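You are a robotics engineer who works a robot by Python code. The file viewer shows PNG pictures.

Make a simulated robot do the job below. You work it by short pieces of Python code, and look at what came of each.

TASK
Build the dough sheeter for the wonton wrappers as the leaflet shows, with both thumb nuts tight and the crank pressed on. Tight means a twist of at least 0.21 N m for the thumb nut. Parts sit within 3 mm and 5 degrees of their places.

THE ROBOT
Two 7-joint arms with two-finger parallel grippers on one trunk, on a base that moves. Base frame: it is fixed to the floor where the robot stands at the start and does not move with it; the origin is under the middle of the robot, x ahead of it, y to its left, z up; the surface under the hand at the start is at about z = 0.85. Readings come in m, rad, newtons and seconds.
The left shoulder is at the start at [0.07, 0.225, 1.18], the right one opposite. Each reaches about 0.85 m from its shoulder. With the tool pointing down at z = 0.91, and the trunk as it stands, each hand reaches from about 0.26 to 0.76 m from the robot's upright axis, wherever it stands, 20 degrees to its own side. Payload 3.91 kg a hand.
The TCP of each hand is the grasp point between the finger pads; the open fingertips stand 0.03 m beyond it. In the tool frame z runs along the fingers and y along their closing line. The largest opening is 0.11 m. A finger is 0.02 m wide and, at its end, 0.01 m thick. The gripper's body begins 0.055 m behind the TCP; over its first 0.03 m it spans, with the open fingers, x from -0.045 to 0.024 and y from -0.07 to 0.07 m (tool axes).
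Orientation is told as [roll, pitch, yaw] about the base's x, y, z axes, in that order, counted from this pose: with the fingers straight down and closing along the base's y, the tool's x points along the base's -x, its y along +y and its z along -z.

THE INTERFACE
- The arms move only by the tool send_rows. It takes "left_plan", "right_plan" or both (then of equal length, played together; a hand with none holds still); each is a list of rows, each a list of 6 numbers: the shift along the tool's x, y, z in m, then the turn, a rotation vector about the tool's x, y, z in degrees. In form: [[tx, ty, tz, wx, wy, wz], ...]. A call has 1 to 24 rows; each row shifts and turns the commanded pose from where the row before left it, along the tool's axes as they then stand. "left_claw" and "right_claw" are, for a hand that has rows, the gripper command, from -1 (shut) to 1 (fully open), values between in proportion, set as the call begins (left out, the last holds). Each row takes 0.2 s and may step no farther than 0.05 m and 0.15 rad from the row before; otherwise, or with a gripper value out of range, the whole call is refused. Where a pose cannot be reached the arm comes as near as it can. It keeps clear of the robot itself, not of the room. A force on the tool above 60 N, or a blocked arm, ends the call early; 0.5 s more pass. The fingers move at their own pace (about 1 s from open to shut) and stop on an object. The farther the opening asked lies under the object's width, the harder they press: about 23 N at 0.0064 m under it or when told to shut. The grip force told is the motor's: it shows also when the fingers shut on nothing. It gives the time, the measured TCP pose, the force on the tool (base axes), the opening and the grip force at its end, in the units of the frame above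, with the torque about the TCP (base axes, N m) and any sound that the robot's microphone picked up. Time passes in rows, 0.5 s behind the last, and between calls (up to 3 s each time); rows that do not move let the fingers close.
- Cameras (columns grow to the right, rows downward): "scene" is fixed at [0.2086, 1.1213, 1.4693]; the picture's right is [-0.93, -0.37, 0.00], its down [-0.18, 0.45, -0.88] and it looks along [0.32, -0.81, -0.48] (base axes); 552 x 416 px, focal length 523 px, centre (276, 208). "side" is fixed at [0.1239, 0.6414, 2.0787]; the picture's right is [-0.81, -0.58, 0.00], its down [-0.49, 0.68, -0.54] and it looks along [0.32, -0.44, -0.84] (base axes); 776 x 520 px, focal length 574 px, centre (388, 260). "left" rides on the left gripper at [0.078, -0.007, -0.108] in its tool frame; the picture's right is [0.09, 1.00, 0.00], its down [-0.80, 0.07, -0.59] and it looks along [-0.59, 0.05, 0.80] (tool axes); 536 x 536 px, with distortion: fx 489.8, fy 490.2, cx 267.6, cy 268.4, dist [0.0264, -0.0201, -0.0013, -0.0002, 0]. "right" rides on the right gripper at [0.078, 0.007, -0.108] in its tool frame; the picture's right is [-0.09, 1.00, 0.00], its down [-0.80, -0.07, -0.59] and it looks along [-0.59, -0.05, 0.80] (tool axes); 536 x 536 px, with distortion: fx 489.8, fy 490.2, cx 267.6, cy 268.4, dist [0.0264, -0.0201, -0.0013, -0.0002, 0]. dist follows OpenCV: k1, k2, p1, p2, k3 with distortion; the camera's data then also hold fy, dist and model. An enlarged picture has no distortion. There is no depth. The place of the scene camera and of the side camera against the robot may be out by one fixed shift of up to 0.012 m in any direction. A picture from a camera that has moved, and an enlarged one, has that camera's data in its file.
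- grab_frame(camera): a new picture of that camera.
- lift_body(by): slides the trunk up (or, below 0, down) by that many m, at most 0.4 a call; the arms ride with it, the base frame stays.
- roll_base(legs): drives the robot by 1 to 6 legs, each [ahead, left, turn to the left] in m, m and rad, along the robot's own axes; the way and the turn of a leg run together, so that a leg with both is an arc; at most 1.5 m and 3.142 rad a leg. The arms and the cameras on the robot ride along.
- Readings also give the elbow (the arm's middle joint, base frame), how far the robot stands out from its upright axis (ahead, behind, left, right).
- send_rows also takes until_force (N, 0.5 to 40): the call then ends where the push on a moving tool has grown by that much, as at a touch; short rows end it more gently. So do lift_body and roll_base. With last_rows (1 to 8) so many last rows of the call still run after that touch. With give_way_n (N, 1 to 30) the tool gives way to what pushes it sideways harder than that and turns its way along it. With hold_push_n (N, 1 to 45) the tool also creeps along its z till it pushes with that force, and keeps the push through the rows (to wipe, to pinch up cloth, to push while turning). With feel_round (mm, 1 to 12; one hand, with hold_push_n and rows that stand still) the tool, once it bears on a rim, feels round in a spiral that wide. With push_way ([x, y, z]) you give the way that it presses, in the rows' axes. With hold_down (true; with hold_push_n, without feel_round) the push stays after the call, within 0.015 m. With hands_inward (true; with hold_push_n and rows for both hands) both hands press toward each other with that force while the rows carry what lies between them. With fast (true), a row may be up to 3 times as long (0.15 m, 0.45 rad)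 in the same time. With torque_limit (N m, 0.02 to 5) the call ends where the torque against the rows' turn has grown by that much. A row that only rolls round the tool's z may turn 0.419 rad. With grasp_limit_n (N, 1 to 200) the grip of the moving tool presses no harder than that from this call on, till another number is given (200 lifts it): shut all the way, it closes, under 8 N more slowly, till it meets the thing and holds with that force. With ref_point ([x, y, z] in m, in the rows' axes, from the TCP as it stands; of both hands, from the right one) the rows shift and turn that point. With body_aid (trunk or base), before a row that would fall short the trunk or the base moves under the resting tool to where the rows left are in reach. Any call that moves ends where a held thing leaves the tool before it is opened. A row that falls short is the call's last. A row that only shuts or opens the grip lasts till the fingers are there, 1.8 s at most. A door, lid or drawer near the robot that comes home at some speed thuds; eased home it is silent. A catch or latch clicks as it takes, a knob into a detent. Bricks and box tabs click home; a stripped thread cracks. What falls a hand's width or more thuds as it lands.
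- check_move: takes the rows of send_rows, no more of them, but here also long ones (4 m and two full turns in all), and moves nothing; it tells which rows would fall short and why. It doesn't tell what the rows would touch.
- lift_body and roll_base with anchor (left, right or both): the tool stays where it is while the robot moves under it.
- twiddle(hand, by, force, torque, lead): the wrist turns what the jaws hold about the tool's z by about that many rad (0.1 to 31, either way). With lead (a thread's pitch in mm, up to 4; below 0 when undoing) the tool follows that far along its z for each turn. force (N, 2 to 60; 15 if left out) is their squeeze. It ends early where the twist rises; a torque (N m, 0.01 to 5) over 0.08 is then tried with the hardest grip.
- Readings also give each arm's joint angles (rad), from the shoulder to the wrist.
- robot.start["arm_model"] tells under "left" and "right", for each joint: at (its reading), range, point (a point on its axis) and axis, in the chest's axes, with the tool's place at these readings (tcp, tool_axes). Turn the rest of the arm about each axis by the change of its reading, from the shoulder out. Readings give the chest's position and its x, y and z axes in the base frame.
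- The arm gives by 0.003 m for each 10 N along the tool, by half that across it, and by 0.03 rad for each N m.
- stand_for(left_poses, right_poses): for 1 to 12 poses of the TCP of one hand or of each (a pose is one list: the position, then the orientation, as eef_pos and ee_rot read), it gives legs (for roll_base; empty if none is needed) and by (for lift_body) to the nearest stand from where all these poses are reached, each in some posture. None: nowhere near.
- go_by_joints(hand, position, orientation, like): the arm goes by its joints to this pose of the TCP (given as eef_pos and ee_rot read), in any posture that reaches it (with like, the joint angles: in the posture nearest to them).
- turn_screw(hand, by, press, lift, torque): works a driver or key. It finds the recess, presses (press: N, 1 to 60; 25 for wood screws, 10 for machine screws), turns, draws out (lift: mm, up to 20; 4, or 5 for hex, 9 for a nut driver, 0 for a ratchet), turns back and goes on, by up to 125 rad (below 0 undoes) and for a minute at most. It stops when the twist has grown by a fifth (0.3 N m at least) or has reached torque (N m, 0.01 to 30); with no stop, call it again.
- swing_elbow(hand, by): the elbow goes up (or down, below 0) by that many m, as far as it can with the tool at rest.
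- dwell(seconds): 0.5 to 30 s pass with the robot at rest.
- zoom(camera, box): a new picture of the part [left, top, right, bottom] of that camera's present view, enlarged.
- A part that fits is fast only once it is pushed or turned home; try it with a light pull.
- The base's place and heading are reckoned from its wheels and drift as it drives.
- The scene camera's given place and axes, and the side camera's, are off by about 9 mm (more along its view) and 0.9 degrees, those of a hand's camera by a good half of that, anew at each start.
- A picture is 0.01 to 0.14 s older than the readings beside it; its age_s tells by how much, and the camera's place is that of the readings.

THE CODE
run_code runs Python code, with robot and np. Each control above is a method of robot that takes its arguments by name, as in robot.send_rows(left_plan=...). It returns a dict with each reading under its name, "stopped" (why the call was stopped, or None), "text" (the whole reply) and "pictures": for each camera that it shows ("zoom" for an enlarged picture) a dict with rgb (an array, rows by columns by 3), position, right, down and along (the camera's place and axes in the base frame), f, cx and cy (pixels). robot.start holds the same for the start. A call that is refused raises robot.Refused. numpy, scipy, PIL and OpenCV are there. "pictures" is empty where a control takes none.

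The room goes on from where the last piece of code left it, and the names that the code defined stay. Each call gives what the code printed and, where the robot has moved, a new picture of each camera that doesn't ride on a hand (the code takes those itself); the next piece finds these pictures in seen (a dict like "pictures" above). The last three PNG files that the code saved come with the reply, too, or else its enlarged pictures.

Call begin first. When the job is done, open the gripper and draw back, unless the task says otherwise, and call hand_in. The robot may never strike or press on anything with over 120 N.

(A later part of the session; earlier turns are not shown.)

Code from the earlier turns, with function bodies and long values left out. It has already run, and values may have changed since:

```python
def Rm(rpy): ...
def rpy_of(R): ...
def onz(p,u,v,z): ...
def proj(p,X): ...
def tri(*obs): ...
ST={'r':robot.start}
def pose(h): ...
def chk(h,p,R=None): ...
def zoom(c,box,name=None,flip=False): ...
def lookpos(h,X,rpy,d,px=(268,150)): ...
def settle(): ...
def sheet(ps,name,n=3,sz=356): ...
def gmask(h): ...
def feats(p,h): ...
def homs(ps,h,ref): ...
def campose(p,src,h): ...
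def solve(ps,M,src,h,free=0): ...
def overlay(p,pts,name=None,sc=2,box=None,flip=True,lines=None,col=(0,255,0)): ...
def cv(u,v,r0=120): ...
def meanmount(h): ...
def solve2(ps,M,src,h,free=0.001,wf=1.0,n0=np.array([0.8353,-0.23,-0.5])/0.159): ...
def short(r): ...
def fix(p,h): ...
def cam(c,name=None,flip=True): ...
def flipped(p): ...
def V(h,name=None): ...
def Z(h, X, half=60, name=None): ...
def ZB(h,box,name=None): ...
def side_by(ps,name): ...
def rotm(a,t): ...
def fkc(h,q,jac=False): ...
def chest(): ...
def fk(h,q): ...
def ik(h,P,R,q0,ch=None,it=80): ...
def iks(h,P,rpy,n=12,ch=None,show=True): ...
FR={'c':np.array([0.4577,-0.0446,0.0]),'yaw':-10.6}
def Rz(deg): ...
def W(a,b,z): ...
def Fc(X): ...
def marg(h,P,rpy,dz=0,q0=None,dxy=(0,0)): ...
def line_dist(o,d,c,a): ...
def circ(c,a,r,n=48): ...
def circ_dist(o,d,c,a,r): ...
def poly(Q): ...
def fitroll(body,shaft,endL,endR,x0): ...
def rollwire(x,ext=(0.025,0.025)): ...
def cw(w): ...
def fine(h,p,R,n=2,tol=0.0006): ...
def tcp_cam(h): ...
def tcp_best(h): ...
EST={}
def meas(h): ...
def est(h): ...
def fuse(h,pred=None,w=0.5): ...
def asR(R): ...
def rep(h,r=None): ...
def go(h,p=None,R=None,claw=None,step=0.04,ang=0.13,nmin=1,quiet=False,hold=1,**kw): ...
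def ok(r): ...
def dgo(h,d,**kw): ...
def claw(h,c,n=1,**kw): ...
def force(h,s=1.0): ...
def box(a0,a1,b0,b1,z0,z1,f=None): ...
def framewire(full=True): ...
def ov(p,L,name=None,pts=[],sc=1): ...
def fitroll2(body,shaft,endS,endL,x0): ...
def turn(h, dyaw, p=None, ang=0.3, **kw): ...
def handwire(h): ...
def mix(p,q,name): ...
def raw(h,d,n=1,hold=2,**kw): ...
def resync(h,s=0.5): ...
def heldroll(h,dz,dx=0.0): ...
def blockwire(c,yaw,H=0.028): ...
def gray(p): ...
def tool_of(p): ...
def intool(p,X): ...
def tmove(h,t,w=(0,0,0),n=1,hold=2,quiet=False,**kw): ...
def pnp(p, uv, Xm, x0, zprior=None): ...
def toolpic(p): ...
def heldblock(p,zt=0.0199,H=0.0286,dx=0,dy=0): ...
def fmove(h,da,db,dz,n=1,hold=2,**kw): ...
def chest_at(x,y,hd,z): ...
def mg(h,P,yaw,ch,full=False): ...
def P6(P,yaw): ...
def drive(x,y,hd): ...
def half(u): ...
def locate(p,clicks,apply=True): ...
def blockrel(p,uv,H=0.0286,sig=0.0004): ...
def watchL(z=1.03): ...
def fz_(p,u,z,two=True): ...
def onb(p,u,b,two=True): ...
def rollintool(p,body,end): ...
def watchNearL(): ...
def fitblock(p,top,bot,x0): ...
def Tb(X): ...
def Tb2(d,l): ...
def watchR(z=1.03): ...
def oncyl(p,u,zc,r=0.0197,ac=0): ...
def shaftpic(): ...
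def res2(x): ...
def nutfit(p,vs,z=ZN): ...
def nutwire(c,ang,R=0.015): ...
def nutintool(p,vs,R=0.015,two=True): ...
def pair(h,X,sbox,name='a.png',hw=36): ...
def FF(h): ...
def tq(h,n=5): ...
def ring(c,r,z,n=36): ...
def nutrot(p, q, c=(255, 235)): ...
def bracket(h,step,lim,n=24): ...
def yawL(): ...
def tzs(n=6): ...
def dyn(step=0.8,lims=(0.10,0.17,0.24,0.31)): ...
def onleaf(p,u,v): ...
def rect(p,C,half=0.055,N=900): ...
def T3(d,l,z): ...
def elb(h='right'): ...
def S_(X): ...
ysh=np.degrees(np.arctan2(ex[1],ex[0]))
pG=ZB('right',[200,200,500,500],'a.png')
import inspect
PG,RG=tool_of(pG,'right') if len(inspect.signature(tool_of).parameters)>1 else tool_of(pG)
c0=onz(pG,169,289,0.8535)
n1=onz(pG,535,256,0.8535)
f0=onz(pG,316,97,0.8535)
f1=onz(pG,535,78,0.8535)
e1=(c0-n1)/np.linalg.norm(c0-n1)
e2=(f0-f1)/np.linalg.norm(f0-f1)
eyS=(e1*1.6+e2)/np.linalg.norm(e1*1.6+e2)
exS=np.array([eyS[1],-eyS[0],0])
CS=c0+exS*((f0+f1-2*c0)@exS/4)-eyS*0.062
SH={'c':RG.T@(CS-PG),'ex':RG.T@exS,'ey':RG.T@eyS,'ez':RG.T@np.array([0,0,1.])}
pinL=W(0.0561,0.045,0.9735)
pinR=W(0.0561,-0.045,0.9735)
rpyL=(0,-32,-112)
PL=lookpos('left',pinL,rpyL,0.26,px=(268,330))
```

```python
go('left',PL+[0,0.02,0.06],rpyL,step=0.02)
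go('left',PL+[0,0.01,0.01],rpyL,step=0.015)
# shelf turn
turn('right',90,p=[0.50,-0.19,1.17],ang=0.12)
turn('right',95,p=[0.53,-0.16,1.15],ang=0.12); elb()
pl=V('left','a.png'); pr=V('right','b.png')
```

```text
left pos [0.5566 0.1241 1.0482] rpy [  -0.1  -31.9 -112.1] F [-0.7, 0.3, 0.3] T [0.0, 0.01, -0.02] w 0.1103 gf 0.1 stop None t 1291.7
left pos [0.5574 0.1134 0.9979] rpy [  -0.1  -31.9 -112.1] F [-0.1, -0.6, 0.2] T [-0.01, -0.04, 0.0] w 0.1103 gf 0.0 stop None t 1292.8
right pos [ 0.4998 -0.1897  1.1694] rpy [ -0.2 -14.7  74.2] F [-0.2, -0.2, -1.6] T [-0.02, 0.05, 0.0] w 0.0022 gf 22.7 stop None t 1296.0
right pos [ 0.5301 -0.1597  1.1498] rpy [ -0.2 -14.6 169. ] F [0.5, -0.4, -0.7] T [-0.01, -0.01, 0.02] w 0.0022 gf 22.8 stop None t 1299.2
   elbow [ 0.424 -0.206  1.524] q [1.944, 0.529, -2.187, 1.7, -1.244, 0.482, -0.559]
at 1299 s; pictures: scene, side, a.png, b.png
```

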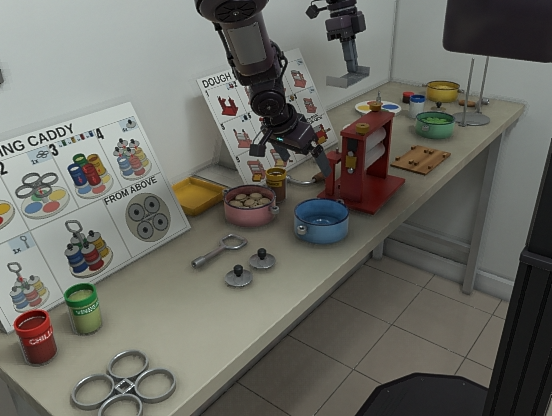

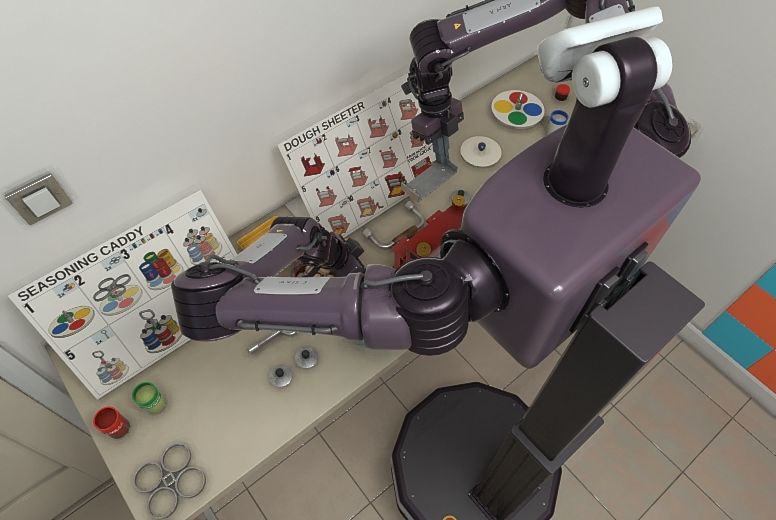

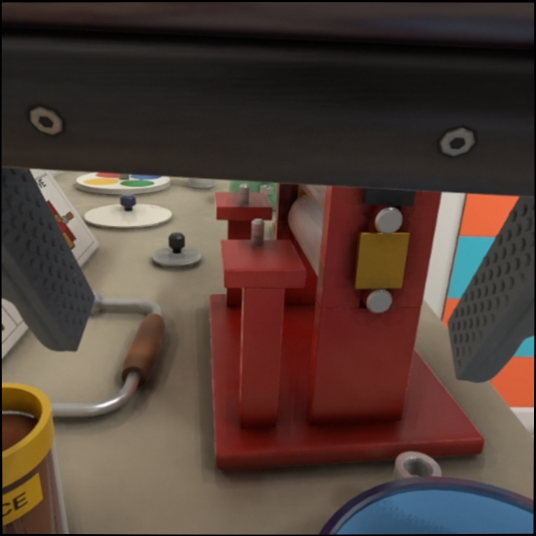

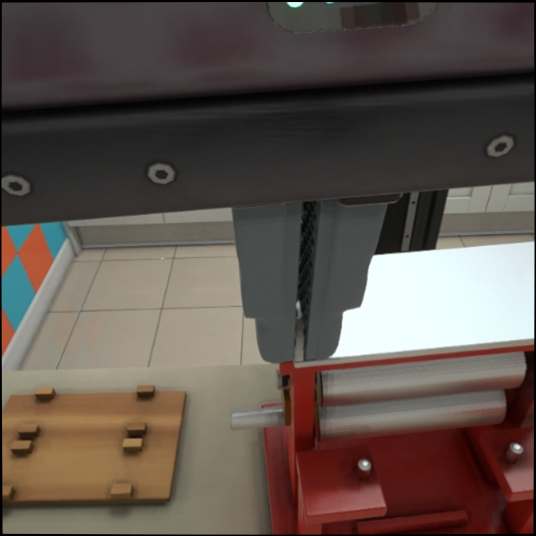

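```python
print(proj(pr,pinR),proj(pr,pinL),proj(pl,pinL),proj(pl,pinR))
print(Fc(onz(pr,364.5,464.5,0.9735)),Fc(onz(pr,516,448,0.9735)))
print(Fc(tri((pr,364.5,464.5),(pl,244.5,186))[0]),Fc(tri((pr,516,448),(pl,257.5,221))[0]))
dgo('left',[0,0,0.03])
Rs=Rm(np.radians([0,-14.8,169.6]))
print('shelf axes',np.degrees(np.arctan2((Rs@SH['ex'])[1],(Rs@SH['ex'])[0])),Rs@SH['ez'])
```

```text
[367.0297 465.7622] [519.219  448.3252] [259.1502 222.8872] [244.1335 186.7792]
[ 0.0552 -0.0462  0.9735] [0.0557 0.0433 0.9735]
[ 0.0556 -0.0463  0.9739] [0.0564 0.0428 0.9741]
left pos [0.558  0.1127 1.0275] rpy [  -0.1  -31.9 -112. ] F [-0.9, 0.0, 0.4] T [0.02, 0.01, -0.02] w 0.1103 gf 0.1 stop None t 1300.1
shelf axes 169.16152391618036 [-0.0008 -0.0009  1.0001]
at 1300 s; pictures: scene, side
```

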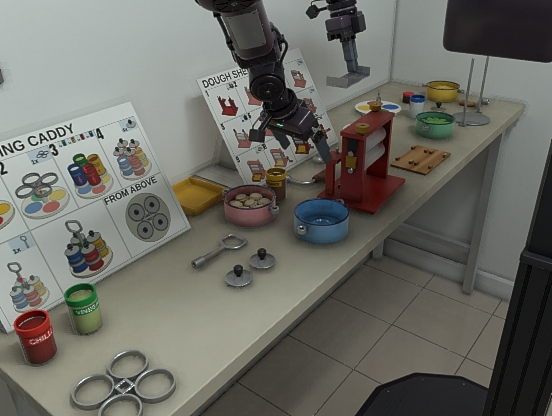

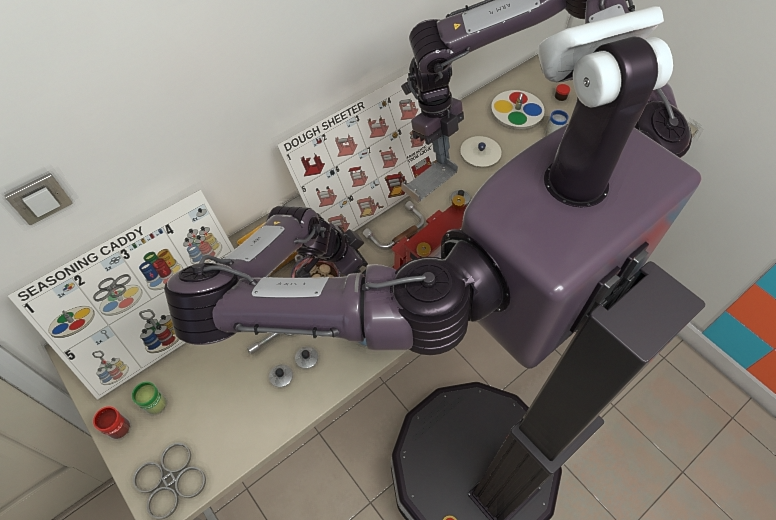

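```python
cN=W(-0.0004,-0.0016,0); FR['c']=np.array([cN[0],cN[1],0]); FR['yaw']=-10.9
yawS=169.6+(180+FR['yaw']-169.16); Rs=Rm(np.radians([0,-14.8,yawS]))
def shelfTCP(da,db,zf): return W(0.0561+da,db,zf)-Rs@SH['c']
print(yawS,shelfTCP(0,0,0.962),Fc(shelfTCP(0,0,0.962)))
go('right',shelfTCP(0.015,0,1.08),(0,-14.8,yawS),step=0.012)
go('right',shelfTCP(0.012,0,1.0),(0,-14.8,yawS),step=0.008,until_force=3)
go('right',shelfTCP(0.002,0,0.99),(0,-14.8,yawS),step=0.004,until_force=3)
pl=Z('left',W(0.0561,0.045,0.98),75,'a.png'); pr=ZB('right',[236,180,536,480],'b.png'); elb()
```

```text
169.54 [ 0.522  -0.1289  0.9946] [ 0.0813 -0.0607  0.9946]
right pos [ 0.536  -0.1313  1.1127] rpy [  0.1 -14.8 169.8] F [-0.6, -0.8, -0.8] T [-0.08, -0.03, -0.01] w 0.0022 gf 22.9 stop None t 1301.5
right pos [ 0.5336 -0.1306  1.033 ] rpy [  0.1 -14.9 169.4] F [-0.5, 0.5, -0.2] T [-0.02, 0.03, 0.0] w 0.0022 gf 23.0 stop None t 1305.0
right pos [ 0.5245 -0.1289  1.0227] rpy [  0.1 -14.8 169.4] F [-0.8, 0.2, -0.3] T [-0.07, -0.03, 0.02] w 0.0022 gf 22.6 stop None t 1306.4
   elbow [ 0.453 -0.174  1.443] q [1.634, 0.4, -2.21, 1.538, -1.091, 0.297, -0.531]
at 1306 s; pictures: scene, side, a.png, b.png
```

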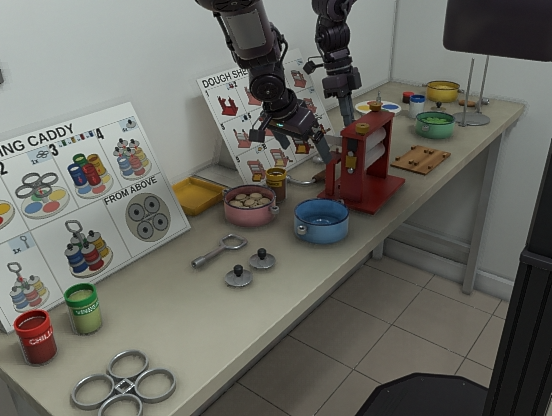

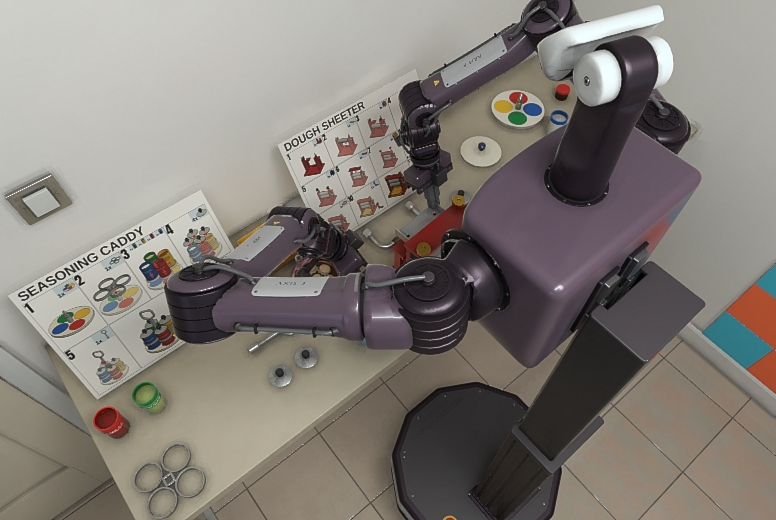

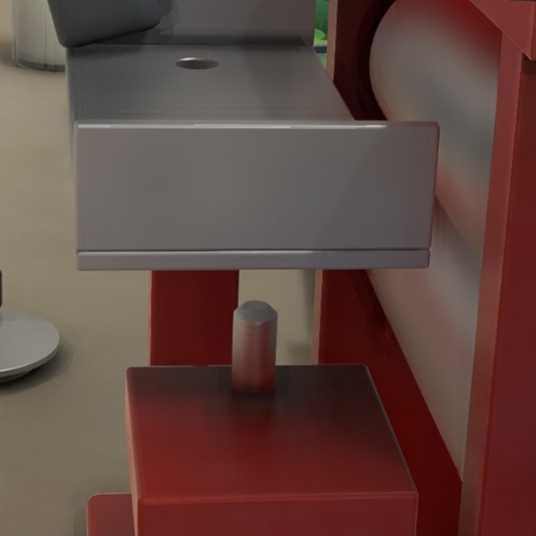

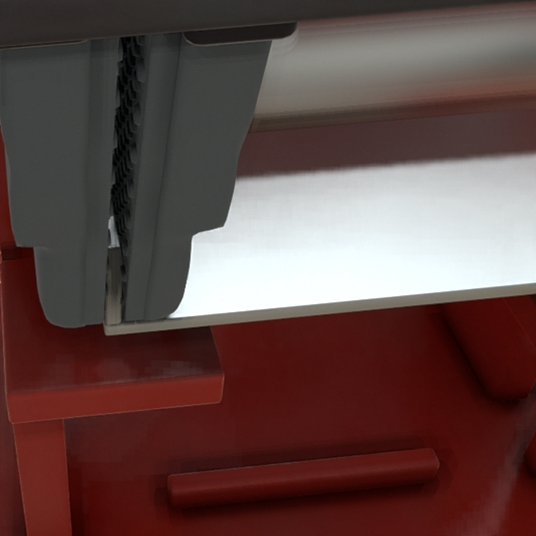

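```python
A=onb(pl,(77,269),0.062,two=False); B=onb(pl,(430,268),0.062,two=False); pin=onb(pl,(255,305),0.045,two=False); fh=onb(pl,(197,63),-0.045,two=False)
print('wall bottom',A,B,(A+B)/2,'len',A[0]-B[0],'pin',pin,'far hole',fh)
print('wall top',onb(pl,(76,126),0.062,two=False),onb(pl,(439,125),0.062,two=False))
# right camera: pad inner-back corner and shelf corner
pad=Fc(onz(pr,223,374,0.9585)); print('pad corner',pad, Fc(onz(pr,5,395,0.9585)))
print('shelf corner',Fc(onz(pr,105,324,0.99)),Fc(onz(pr,535,283,0.99)))
sc=zoom('scene',[318,128,358,173],'a.png'); sd=zoom('side',[395,200,455,255],'b.png')
```

```text
wall bottom [0.0855 0.062  0.9863] [0.034  0.062  0.9863] [0.0598 0.062  0.9863] len 0.05146162608230442 pin [0.0576 0.045  0.9737] far hole [ 0.0604 -0.045   0.9896]
wall top [0.0856 0.062  1.0075] [0.0344 0.062  1.0081]
pad corner [ 0.0745 -0.0348  0.9585] [ 0.0744 -0.0811  0.9585]
shelf corner [ 0.0846 -0.061   0.99  ] [0.0845 0.0183 0.99  ]
at 1306 s; pictures: a.png, b.png
```

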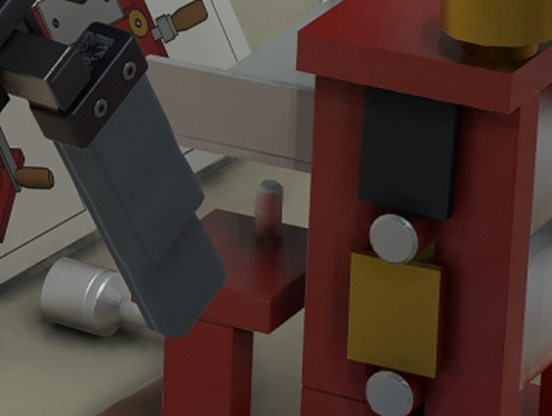

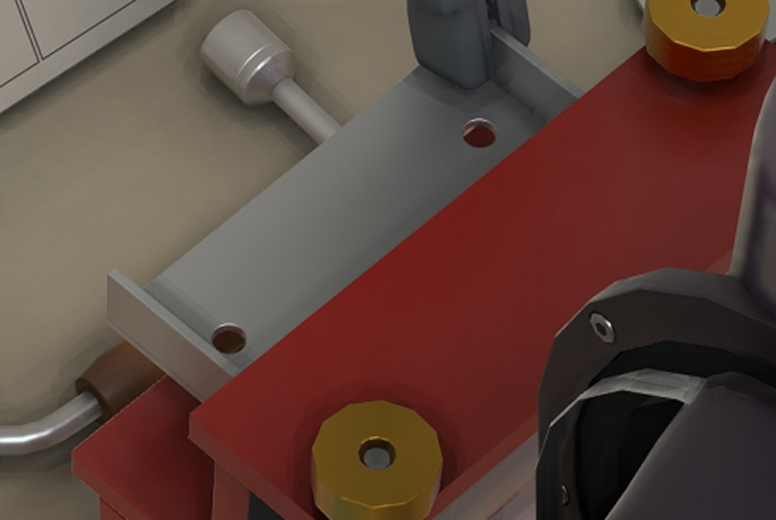

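```python
sL_=Fc(onz(sd,377,459,1.0515)); sR_=Fc(onz(sd,707,6,1.0515)); print(sL_,sR_)
offs=(sL_-[-0.0179,0.0763,0]+sR_-[0.0179,-0.0763,0])/2
hL=Fc(onz(sd,229,338,0.9895)); hR=Fc(onz(sd,479,132,0.9895)); print('holes minus offs',hL-offs,hR-offs)
fmove('right',-0.0024,0,-0.008,n=3)
pl=Z('left',W(0.0561,0.045,0.98),75,'a.png'); sd=zoom('side',[395,200,455,255],'b.png')
```

```text
[-0.0069  0.0875  1.0515] [ 0.0306 -0.0643  1.0515]
holes minus offs [ 0.0585  0.0445 -0.062 ] [ 0.0602 -0.0458 -0.062 ]
right pos [ 0.5222 -0.1282  1.0148] rpy [  0.2 -14.8 169.4] F [0.2, -0.05, -0.23] T [-0.06, 0.02, -0.02] w 0.0022 gf 23.2 stop None t 1307.6
at 1308 s; pictures: scene, side, a.png, b.png
```

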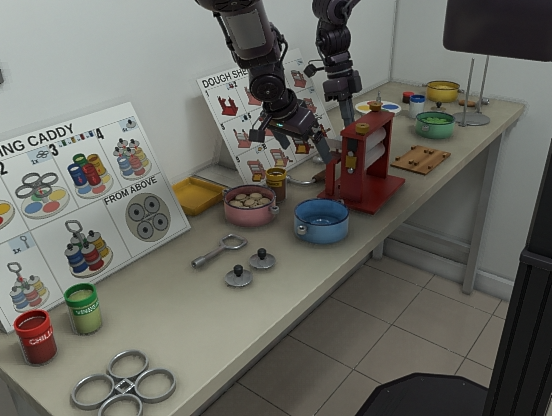

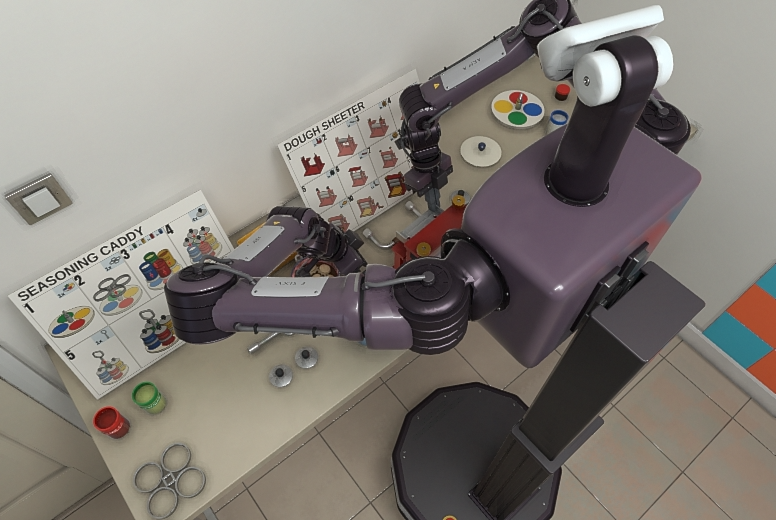

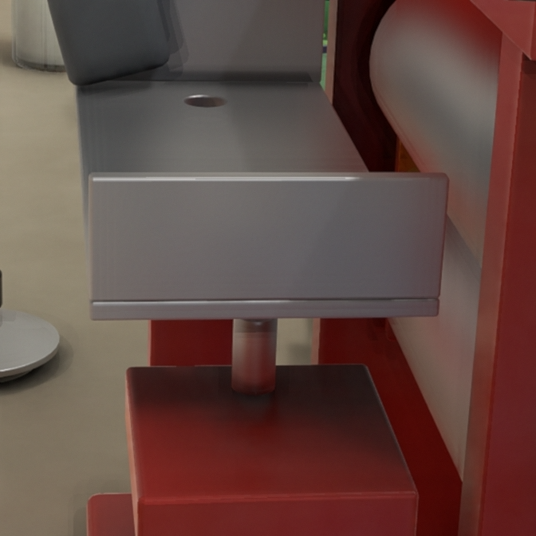

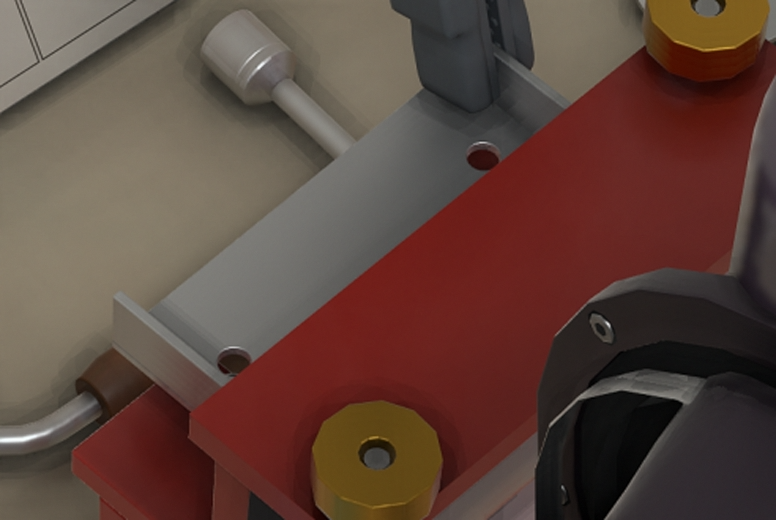

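```python
fmove('right',-0.0005,0.0004,0)
r=fmove('right',0,0,-0.012,n=12,until_force=2.5)
print(FF('right'))
pl=Z('left',W(0.0561,0.045,0.98),75,'a.png'); pr=ZB('right',[236,180,536,480],'b.png')
```

```text
right pos [ 0.5221 -0.1279  1.0148] rpy [  0.2 -14.8 169.4] F [0.28, 0.42, -1.27] T [-0.08, 0.02, -0.02] w 0.0022 gf 22.9 stop None t 1308.2
right pos [ 0.5223 -0.1279  1.0026] rpy [  0.2 -14.9 169.4] F [-0.96, 0.15, -0.5] T [-0.04, 0.06, -0.01] w 0.0022 gf 23.6 stop None t 1311.2
[-0.97 -0.03 -0.5 ]
at 1311 s; pictures: scene, side, a.png, b.png
```

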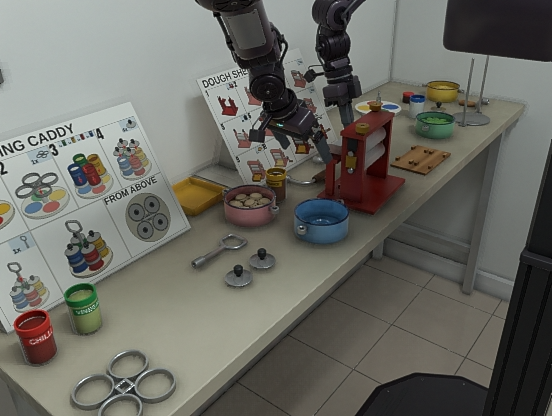

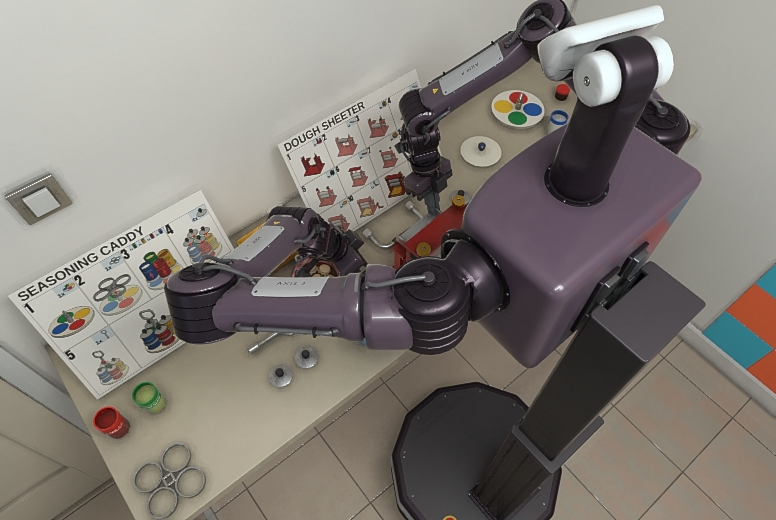

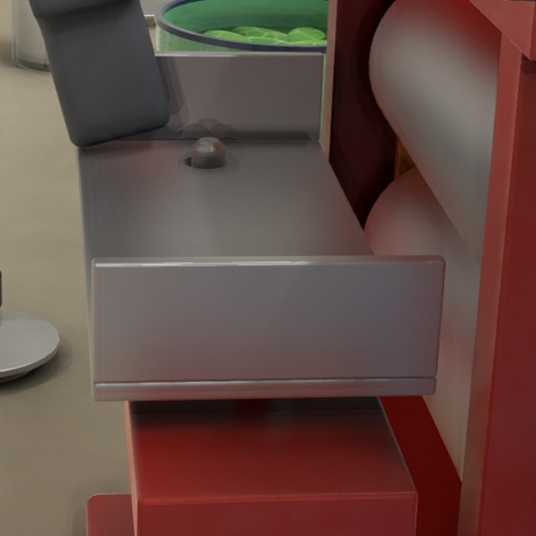

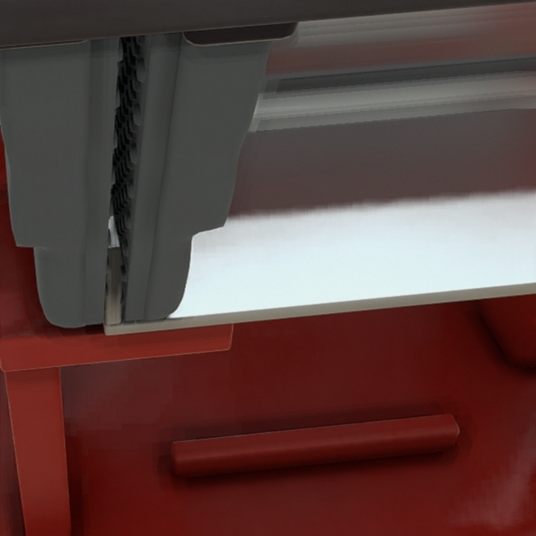

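```python
fmove('right',-0.0005,0,0)
r=fmove('right',0,0,-0.010,n=12,until_force=2.5)
print(FF('right'))
pl=Z('left',W(0.0561,0.045,0.98),75,'a.png'); pr=ZB('right',[236,180,536,480],'b.png')
```

```text
right pos [ 0.5222 -0.1279  1.0025] rpy [  0.2 -14.9 169.4] F [-1.32, 0.01, -1.33] T [-0.08, 0.04, 0.02] w 0.0022 gf 23.5 stop None t 1311.9
right pos [ 0.5225 -0.1279  0.9961] rpy [  0.1 -14.9 169.4] F [-1.2, 0.9, -0.9] T [0.01, -0.01, 0.01] w 0.0022 gf 22.8 stop stopped in row 11 (right hand): the force on the tool changed by as much as was asked; the commanded pose now lies on the row's line, as far along as the tool got t 1314.6
   !! stopped in row 11 (right hand): the force on the tool changed by as much as was asked; the commanded pose now lies on the row's line, as far along as the tool got
[-1.35  0.66 -0.9 ]
at 1315 s; pictures: scene, side, a.png, b.png
```

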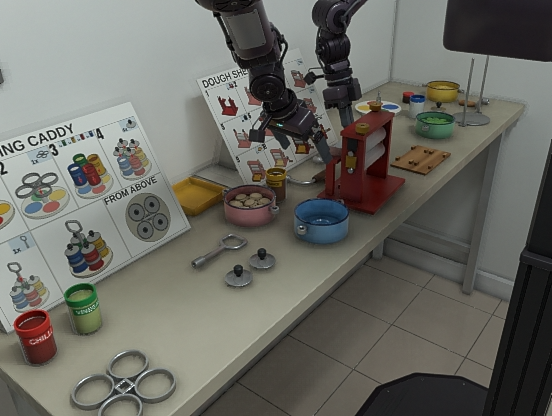

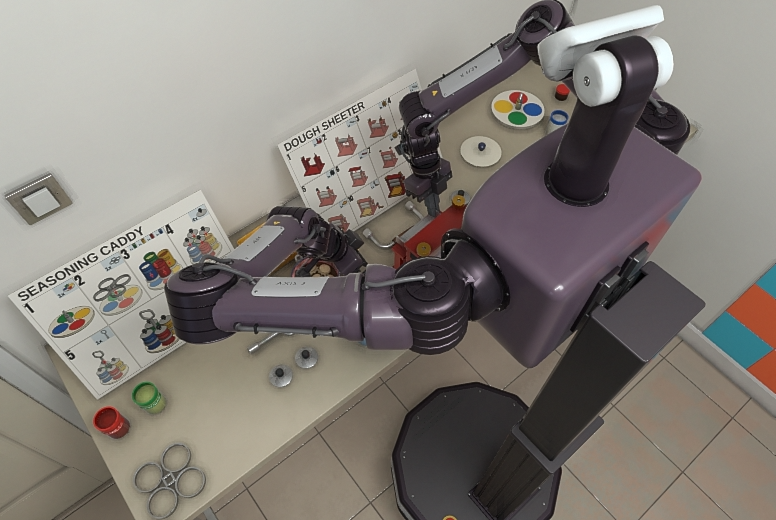

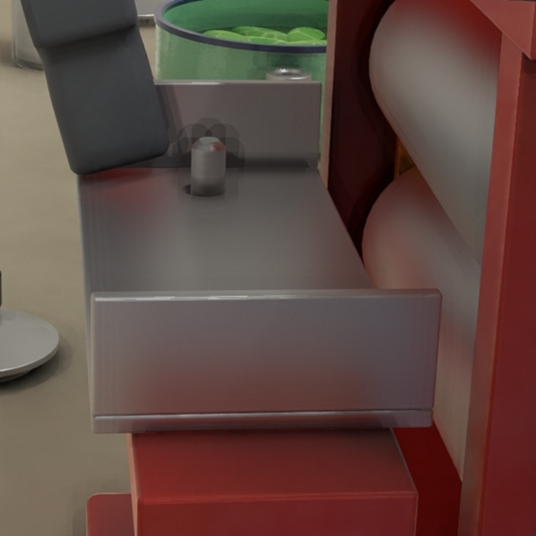

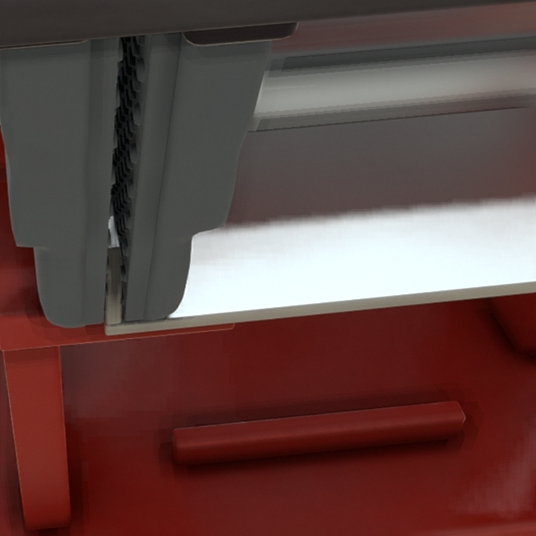

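```python
claw('right',cw(0.014),4)
tmove('right',[0,0,-0.03],n=6,until_force=3)
tmove('right',[0,0,-0.05],n=4)
claw('right',1,3)
fmove('right',0,0.05,0.0,n=3)
pl=Z('left',W(0.0561,0.045,0.98),75,'a.png'); pr=V('right','b.png')
```

```text
right pos [ 0.5223 -0.1277  0.9957] rpy [ -0.  -14.7 169.4] F [-0.06, -0.12, -0.18] T [0.0, 0.02, 0.01] w 0.0141 gf 0.0 stop None t 1316.0
right pos [ 0.5291 -0.1296  1.0248] rpy [ -0.1 -14.6 169.5] F [0.07, -0.54, 0.14] T [0.0, 0.01, -0.01] w 0.0141 gf 0.0 stop None t 1317.8
right pos [ 0.5418 -0.1319  1.073 ] rpy [ -0.1 -14.5 169.5] F [-0.11, -0.53, 0.41] T [-0.01, 0.0, -0.01] w 0.0141 gf 0.0 stop None t 1319.1
right pos [ 0.5418 -0.1321  1.0731] rpy [ -0.1 -14.7 169.6] F [0.09, 0.05, -0.04] T [-0.01, 0.01, 0.01] w 0.11 gf 0.0 stop None t 1321.1
right pos [ 0.5512 -0.0825  1.0729] rpy [ -0.  -14.8 169.5] F [0.21, 0.4, -0.12] T [0.01, 0.04, -0.01] w 0.11 gf 0.1 stop None t 1322.3
at 1322 s; pictures: scene, side, a.png, b.png
```

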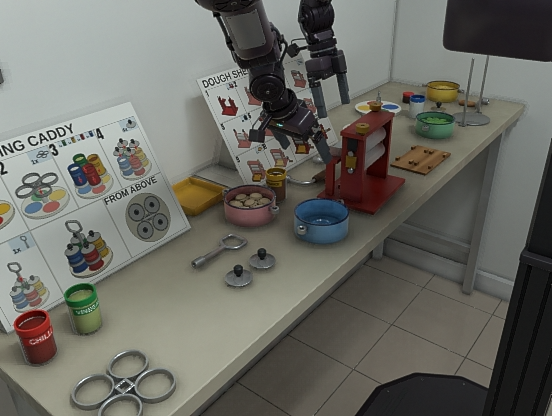

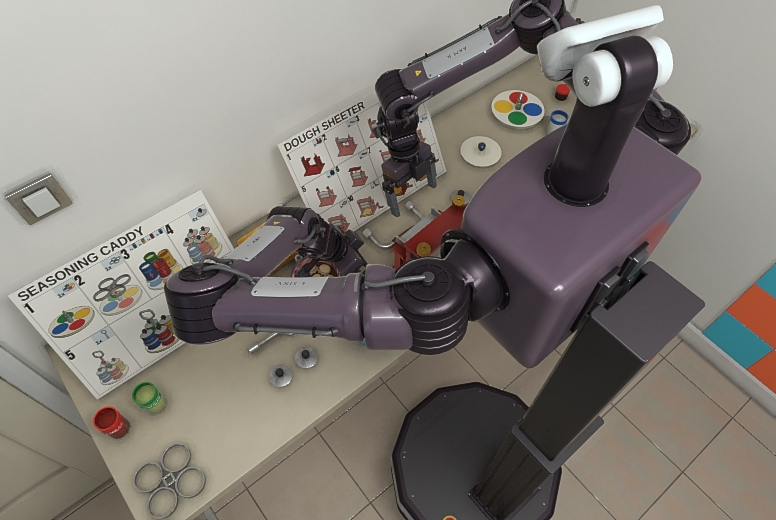

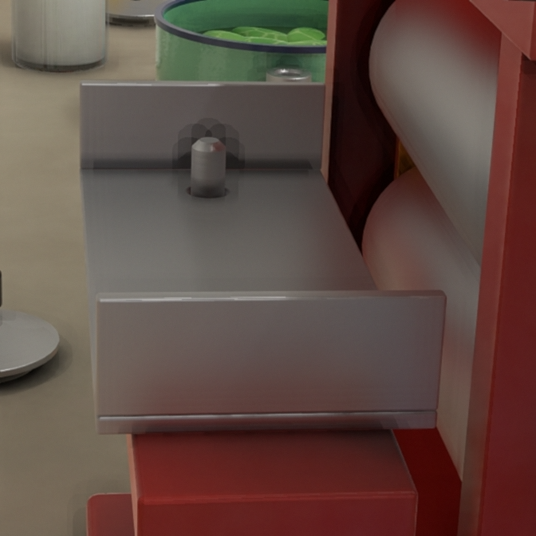

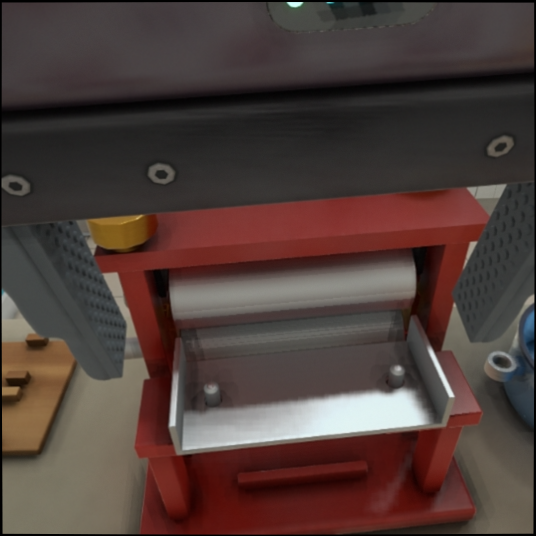

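```python
go('right',[0.53,-0.14,1.17],(0,-5,169.5),step=0.025)
turn('right',-90,p=[0.45,-0.22,1.18]); 
go('left',[0.56,0.17,1.13],(0,-10,-112),step=0.025)
TR0=np.array([0.86,0.137,0.86])
print(Tb(TR0))
for yaw in (-105,-60,-15,30,75):
    print(yaw,mg('left',T3(0.736,0.35,0.885),yaw,chest_at(0.1427,0.1257,-15.2,1.43)),mg('left',T3(0.736,0.35,0.885),yaw,chest_at(*Tb2(0.16,0.16)[:2],-15.2,1.43)),mg('left',T3(0.736,0.35,0.885),yaw,chest_at(0.1427,0.1257,-15.2,1.35)))
turn('left',-170,p=[0.66,0.20,1.13])
print(ST['r']['left_joint angles'])
V('left','a.png'); zoom('side',[215,185,335,295],'b.png')
```

```text
right pos [ 0.53   -0.1402  1.17  ] rpy [ -0.1  -4.9 169.5] F [0.7, 0.7, 0.3] T [0.05, -0.02, 0.01] w 0.11 gf 0.1 stop None t 1324.0
right pos [ 0.45   -0.2211  1.1804] rpy [-0.2 -5.1 79.7] F [0.7, 0.0, -0.7] T [0.01, -0.02, 0.0] w 0.11 gf 0.1 stop None t 1327.3
left pos [0.5599 0.1702 1.1295] rpy [  -0.   -10.  -111.9] F [0.3, 1.3, -0.1] T [-0.01, -0.01, 0.02] w 0.1103 gf 0.0 stop None t 1328.9
[0.797 0.351 0.86 ]
-105 -0.22 0.51 0.31
-60 -0.22 0.48 0.32
-15 -0.22 0.44 0.35
30 -0.16 0.38 0.16
75 -0.22 0.29 0.16
left pos [0.6603 0.201  1.1307] rpy [ -0.3 -10.1  78.2] F [0.1, 0.0, 1.2] T [0.02, -0.01, -0.02] w 0.1103 gf 0.0 stop None t 1334.0
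[1.995, 0.529, -2.285, 1.77, -1.189, 0.195, -1.937]
at 1334 s; pictures: scene, side, a.png, b.png
```

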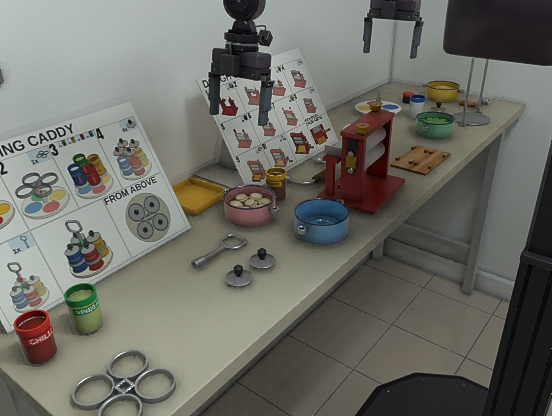

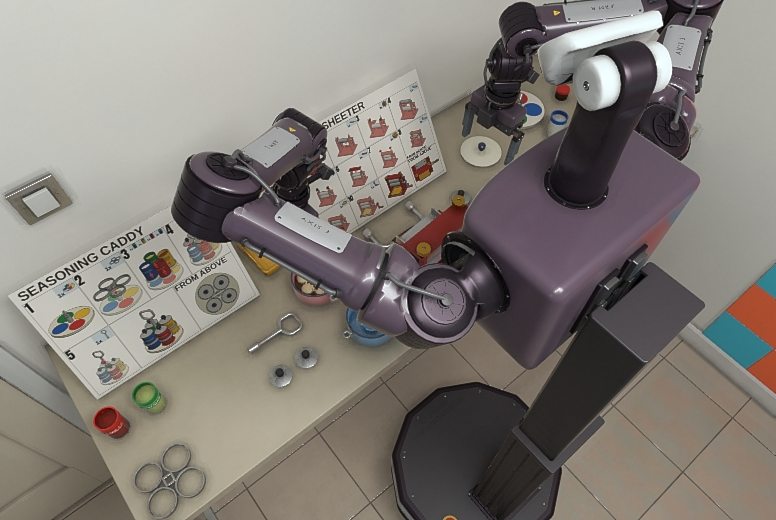

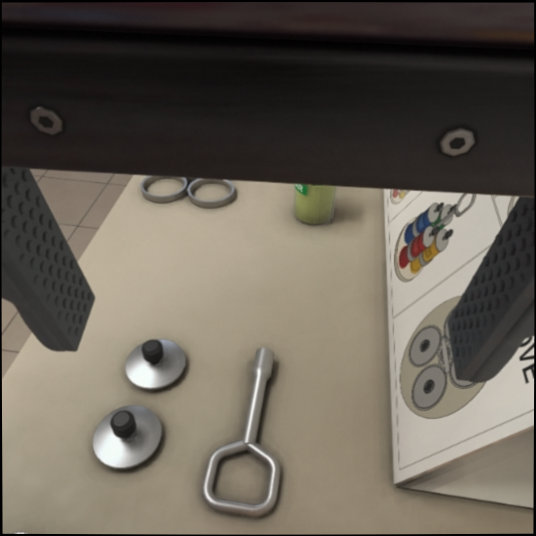

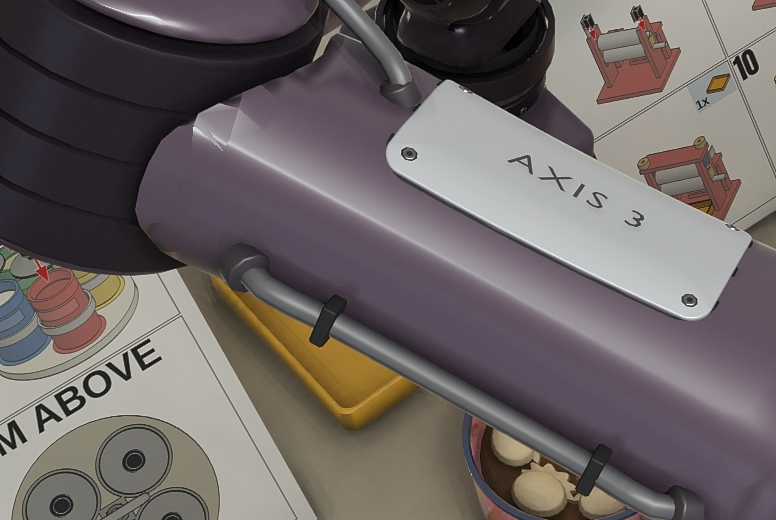

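```python
claw('left',cw(0.03),3)
go('left',T3(0.56,0.36,1.13),(0,0,75),step=0.03)
xy=Tb2(0.17,0.16); drive(xy[0],xy[1],-15); EST.clear()
go('left',T3(0.68,0.31,1.06),(0,0,35),step=0.02)
print(ST['r']['left_joint angles'])
pT1=V('left','a.png'); zoom('scene',[150,150,270,240],'b.png')
```

```text
left pos [0.6609 0.2016 1.1304] rpy [ -0.2 -10.2  78.3] F [0.08, -0.02, 0.07] T [0.01, -0.02, -0.01] w 0.0299 gf 0.0 stop None t 1336.7
left pos [0.633  0.2054 1.1299] rpy [ 0.   0.2 75. ] F [-0.1, -0.5, 0.1] T [0.02, 0.0, -0.01] w 0.0299 gf 0.1 stop None t 1337.9
[0.2026, 0.1081, -0.265] None
left pos [0.6982 0.1919 1.1288] rpy [ 0.2  0.2 75.1] F [0.7, 0.6, 0.9] T [0.04, 0.0, -0.03] w 0.0299 gf 0.1 stop None t 1339.6
right pos [ 0.516  -0.2356  1.1798] rpy [ 0.1 -4.9 79.5] F [0.9, -0.8, 0.5] T [0.02, 0.03, 0.01] w 0.11 gf 0.0 stop None t 1339.6
left pos [0.7336 0.128  1.0625] rpy [-0.3 -0.1 34.9] F [0.0, 1.0, -0.5] T [0.01, 0.01, -0.02] w 0.0299 gf 0.1 stop None t 1341.6
[1.822, 0.442, -2.295, 1.606, -0.944, 0.197, -2.693]
at 1342 s; pictures: scene, side, a.png, b.png
```

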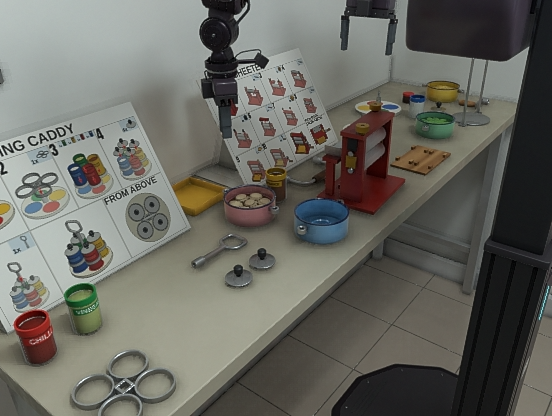

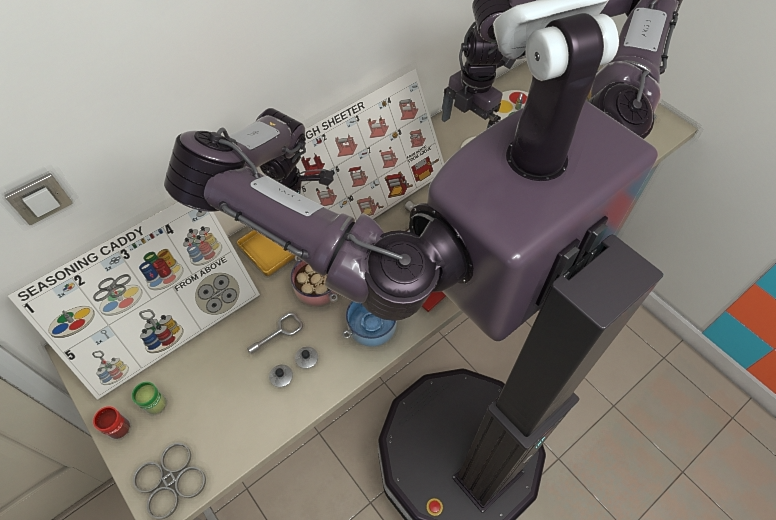

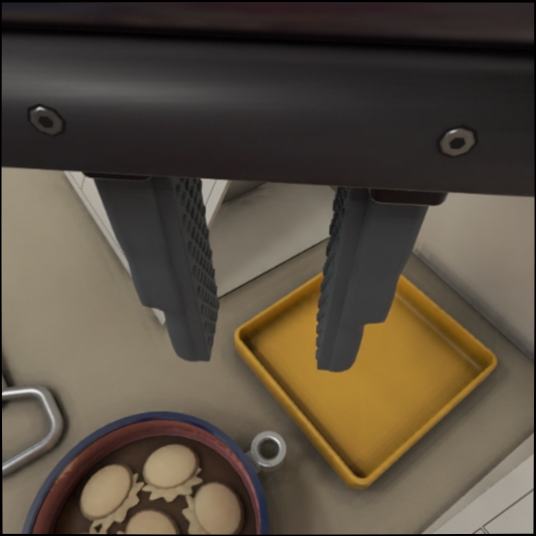

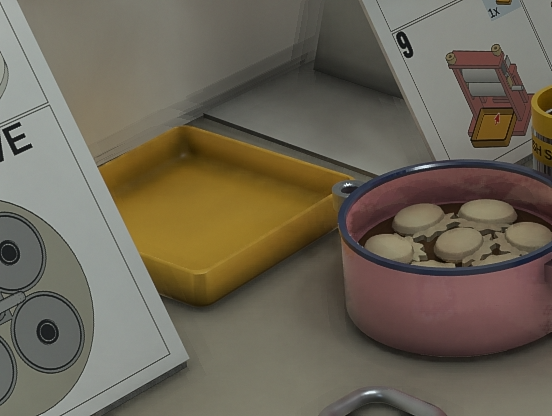

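```python
claw('left',1,4)
pT1=ZB('left',[206,206,536,536],'a.png')
go('left',T3(0.70,0.30,1.0),(0,0,60),claw=cw(0.08),step=0.015)
pT2=ZB('left',[146,146,536,536],'b.png'); print(Tb(ST['r']['left_eef_pos']))
```

```text
left pos [0.7337 0.128  1.0621] rpy [-0.1 -0.1 34.9] F [0.07, 0.14, 0.04] T [0.0, -0.01, 0.02] w 0.1096 gf 0.1 stop None t 1343.6
left pos [0.7533 0.1118 1.0005] rpy [ 0.1  0.  60.3] F [0.5, 0.0, 0.6] T [0.03, -0.02, 0.01] w 0.0798 gf 0.1 stop None t 1345.1
[0.7 0.3 1. ]
at 1345 s; pictures: scene, side, a.png, b.png
```

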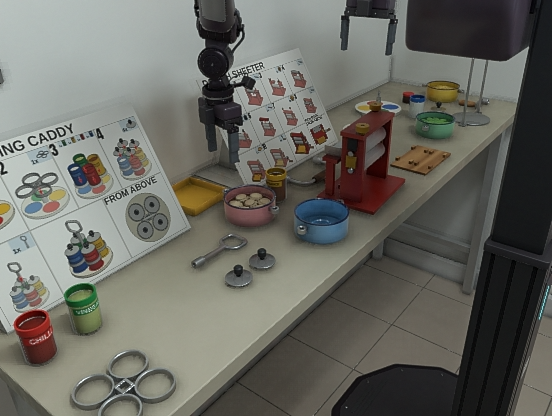

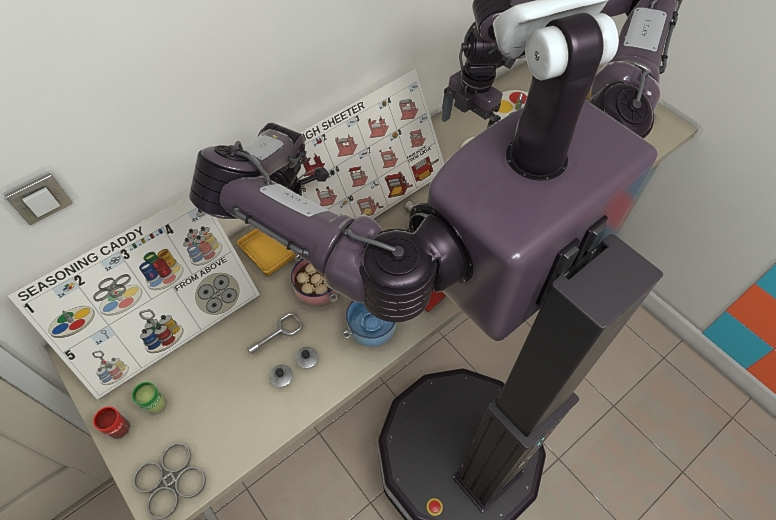

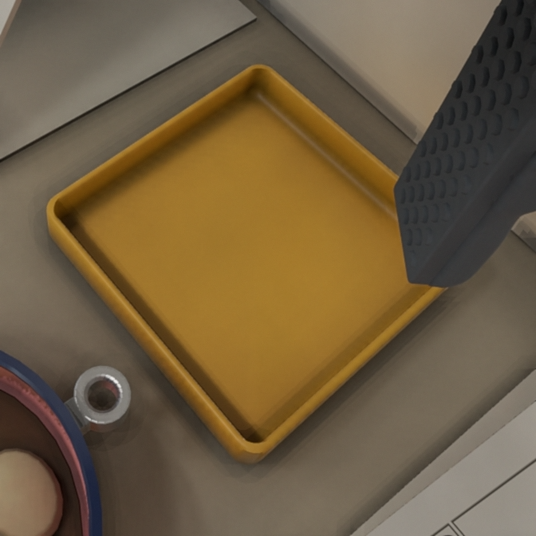

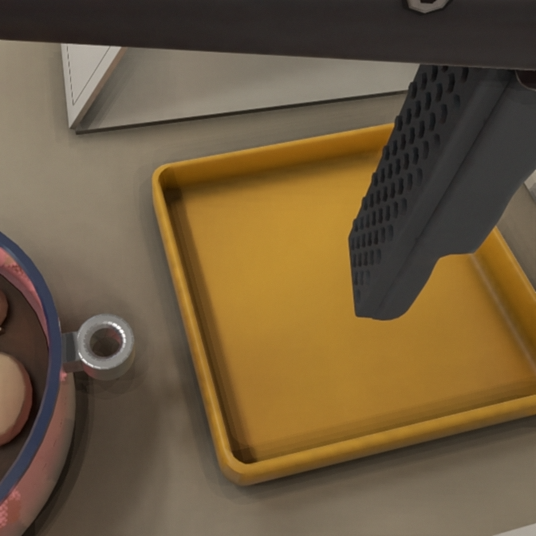

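```python
def tt(a,b): X,e=tri((pT1,*a),(pT2,*b)); return X,Tb(X),np.round(e[0],4)
for nm,a,b in [('FL inner rim',(54,208),(160,173)),('FR inner rim',(254,443),(243,464)),('ring',(103,394),(106,341))]: print(nm,tt(a,b))
for zt in (0.868,0.871):
    print(zt)
    for nm,p,pts in [('front outer',pT2,[(152,182),(217,455)]),('front inner',pT2,[(159,182),(229,450)]),('right outer top',pT2,[(255,473),(535,402)]),('right inner',pT2,[(255,462),(535,394)]),('left outer',pT2,[(168,163),(392,123)]),('back outer',pT1,[(272,68),(398,177)]),('left outer',pT1,[(56,195),(250,66)]),('front outer',pT1,[(50,214),(240,449)]),('right outer',pT1,[(265,449),(447,288)])]:
        print('  ',nm,[tuple(float(x) for x in np.round(Rz(14.6)@onz(p,u,v,zt),4)[:2]) for u,v in pts])
print('caddy leaflet foot',Tb(onz(pT2,72,130,0.8505)),Tb(onz(pT2,405,93,0.8505)),'dough foot',Tb(onz(pT1,350,535,0.8505)),Tb(onz(pT1,535,372,0.90)))
```

```text
FL inner rim (array([0.7916, 0.1988, 0.874 ]), array([0.715, 0.393, 0.874]), np.float64(0.0001))
FR inner rim (array([0.7706, 0.0849, 0.8608]), array([0.724, 0.278, 0.861]), np.float64(0.0002))
ring (array([0.742 , 0.1319, 0.8924]), array([0.684, 0.316, 0.892]), np.float64(0.0))
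0.868
   front outer [(0.7125, 0.3922), (0.7154, 0.279)]
   front inner [(0.7155, 0.3917), (0.7197, 0.2798)]
   right outer top [(0.7264, 0.2714), (0.8275, 0.2762)]
   right inner [(0.7272, 0.2746), (0.8289, 0.2788)]
   left outer [(0.7211, 0.401), (0.8261, 0.4051)]
   back outer [(0.8444, 0.3969), (0.8468, 0.3203)]
   left outer [(0.7217, 0.3994), (0.8367, 0.404)]
   front outer [(0.7145, 0.3933), (0.717, 0.2772)]
   right outer [(0.7241, 0.2721), (0.8234, 0.2743)]
0.871
   front outer [(0.7123, 0.3901), (0.7151, 0.2783)]
   front inner [(0.7152, 0.3896), (0.7193, 0.2791)]
   right outer top [(0.7259, 0.2708), (0.8258, 0.2756)]
   right inner [(0.7268, 0.274), (0.8271, 0.2781)]
   left outer [(0.7207, 0.3988), (0.8243, 0.4028)]
   back outer [(0.8423, 0.3955), (0.8447, 0.3196)]
   left outer [(0.7208, 0.3979), (0.8347, 0.4025)]
   front outer [(0.7137, 0.3919), (0.7162, 0.2769)]
   right outer [(0.7232, 0.2719), (0.8215, 0.274)]
caddy leaflet foot [0.68  0.444 0.85 ] [0.849 0.438 0.85 ] dough foot [0.733 0.237 0.85 ] [0.803 0.237 0.9  ]
at 1345 s; pictures: none, as the robot has not moved
```

```python
pq=Z('left',T3(0.717,0.277,0.862),36,'a.png')
sc=zoom('scene',[178,200,214,227],'b.png')
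```

```text
at 1345 s; pictures: a.png, b.png
```

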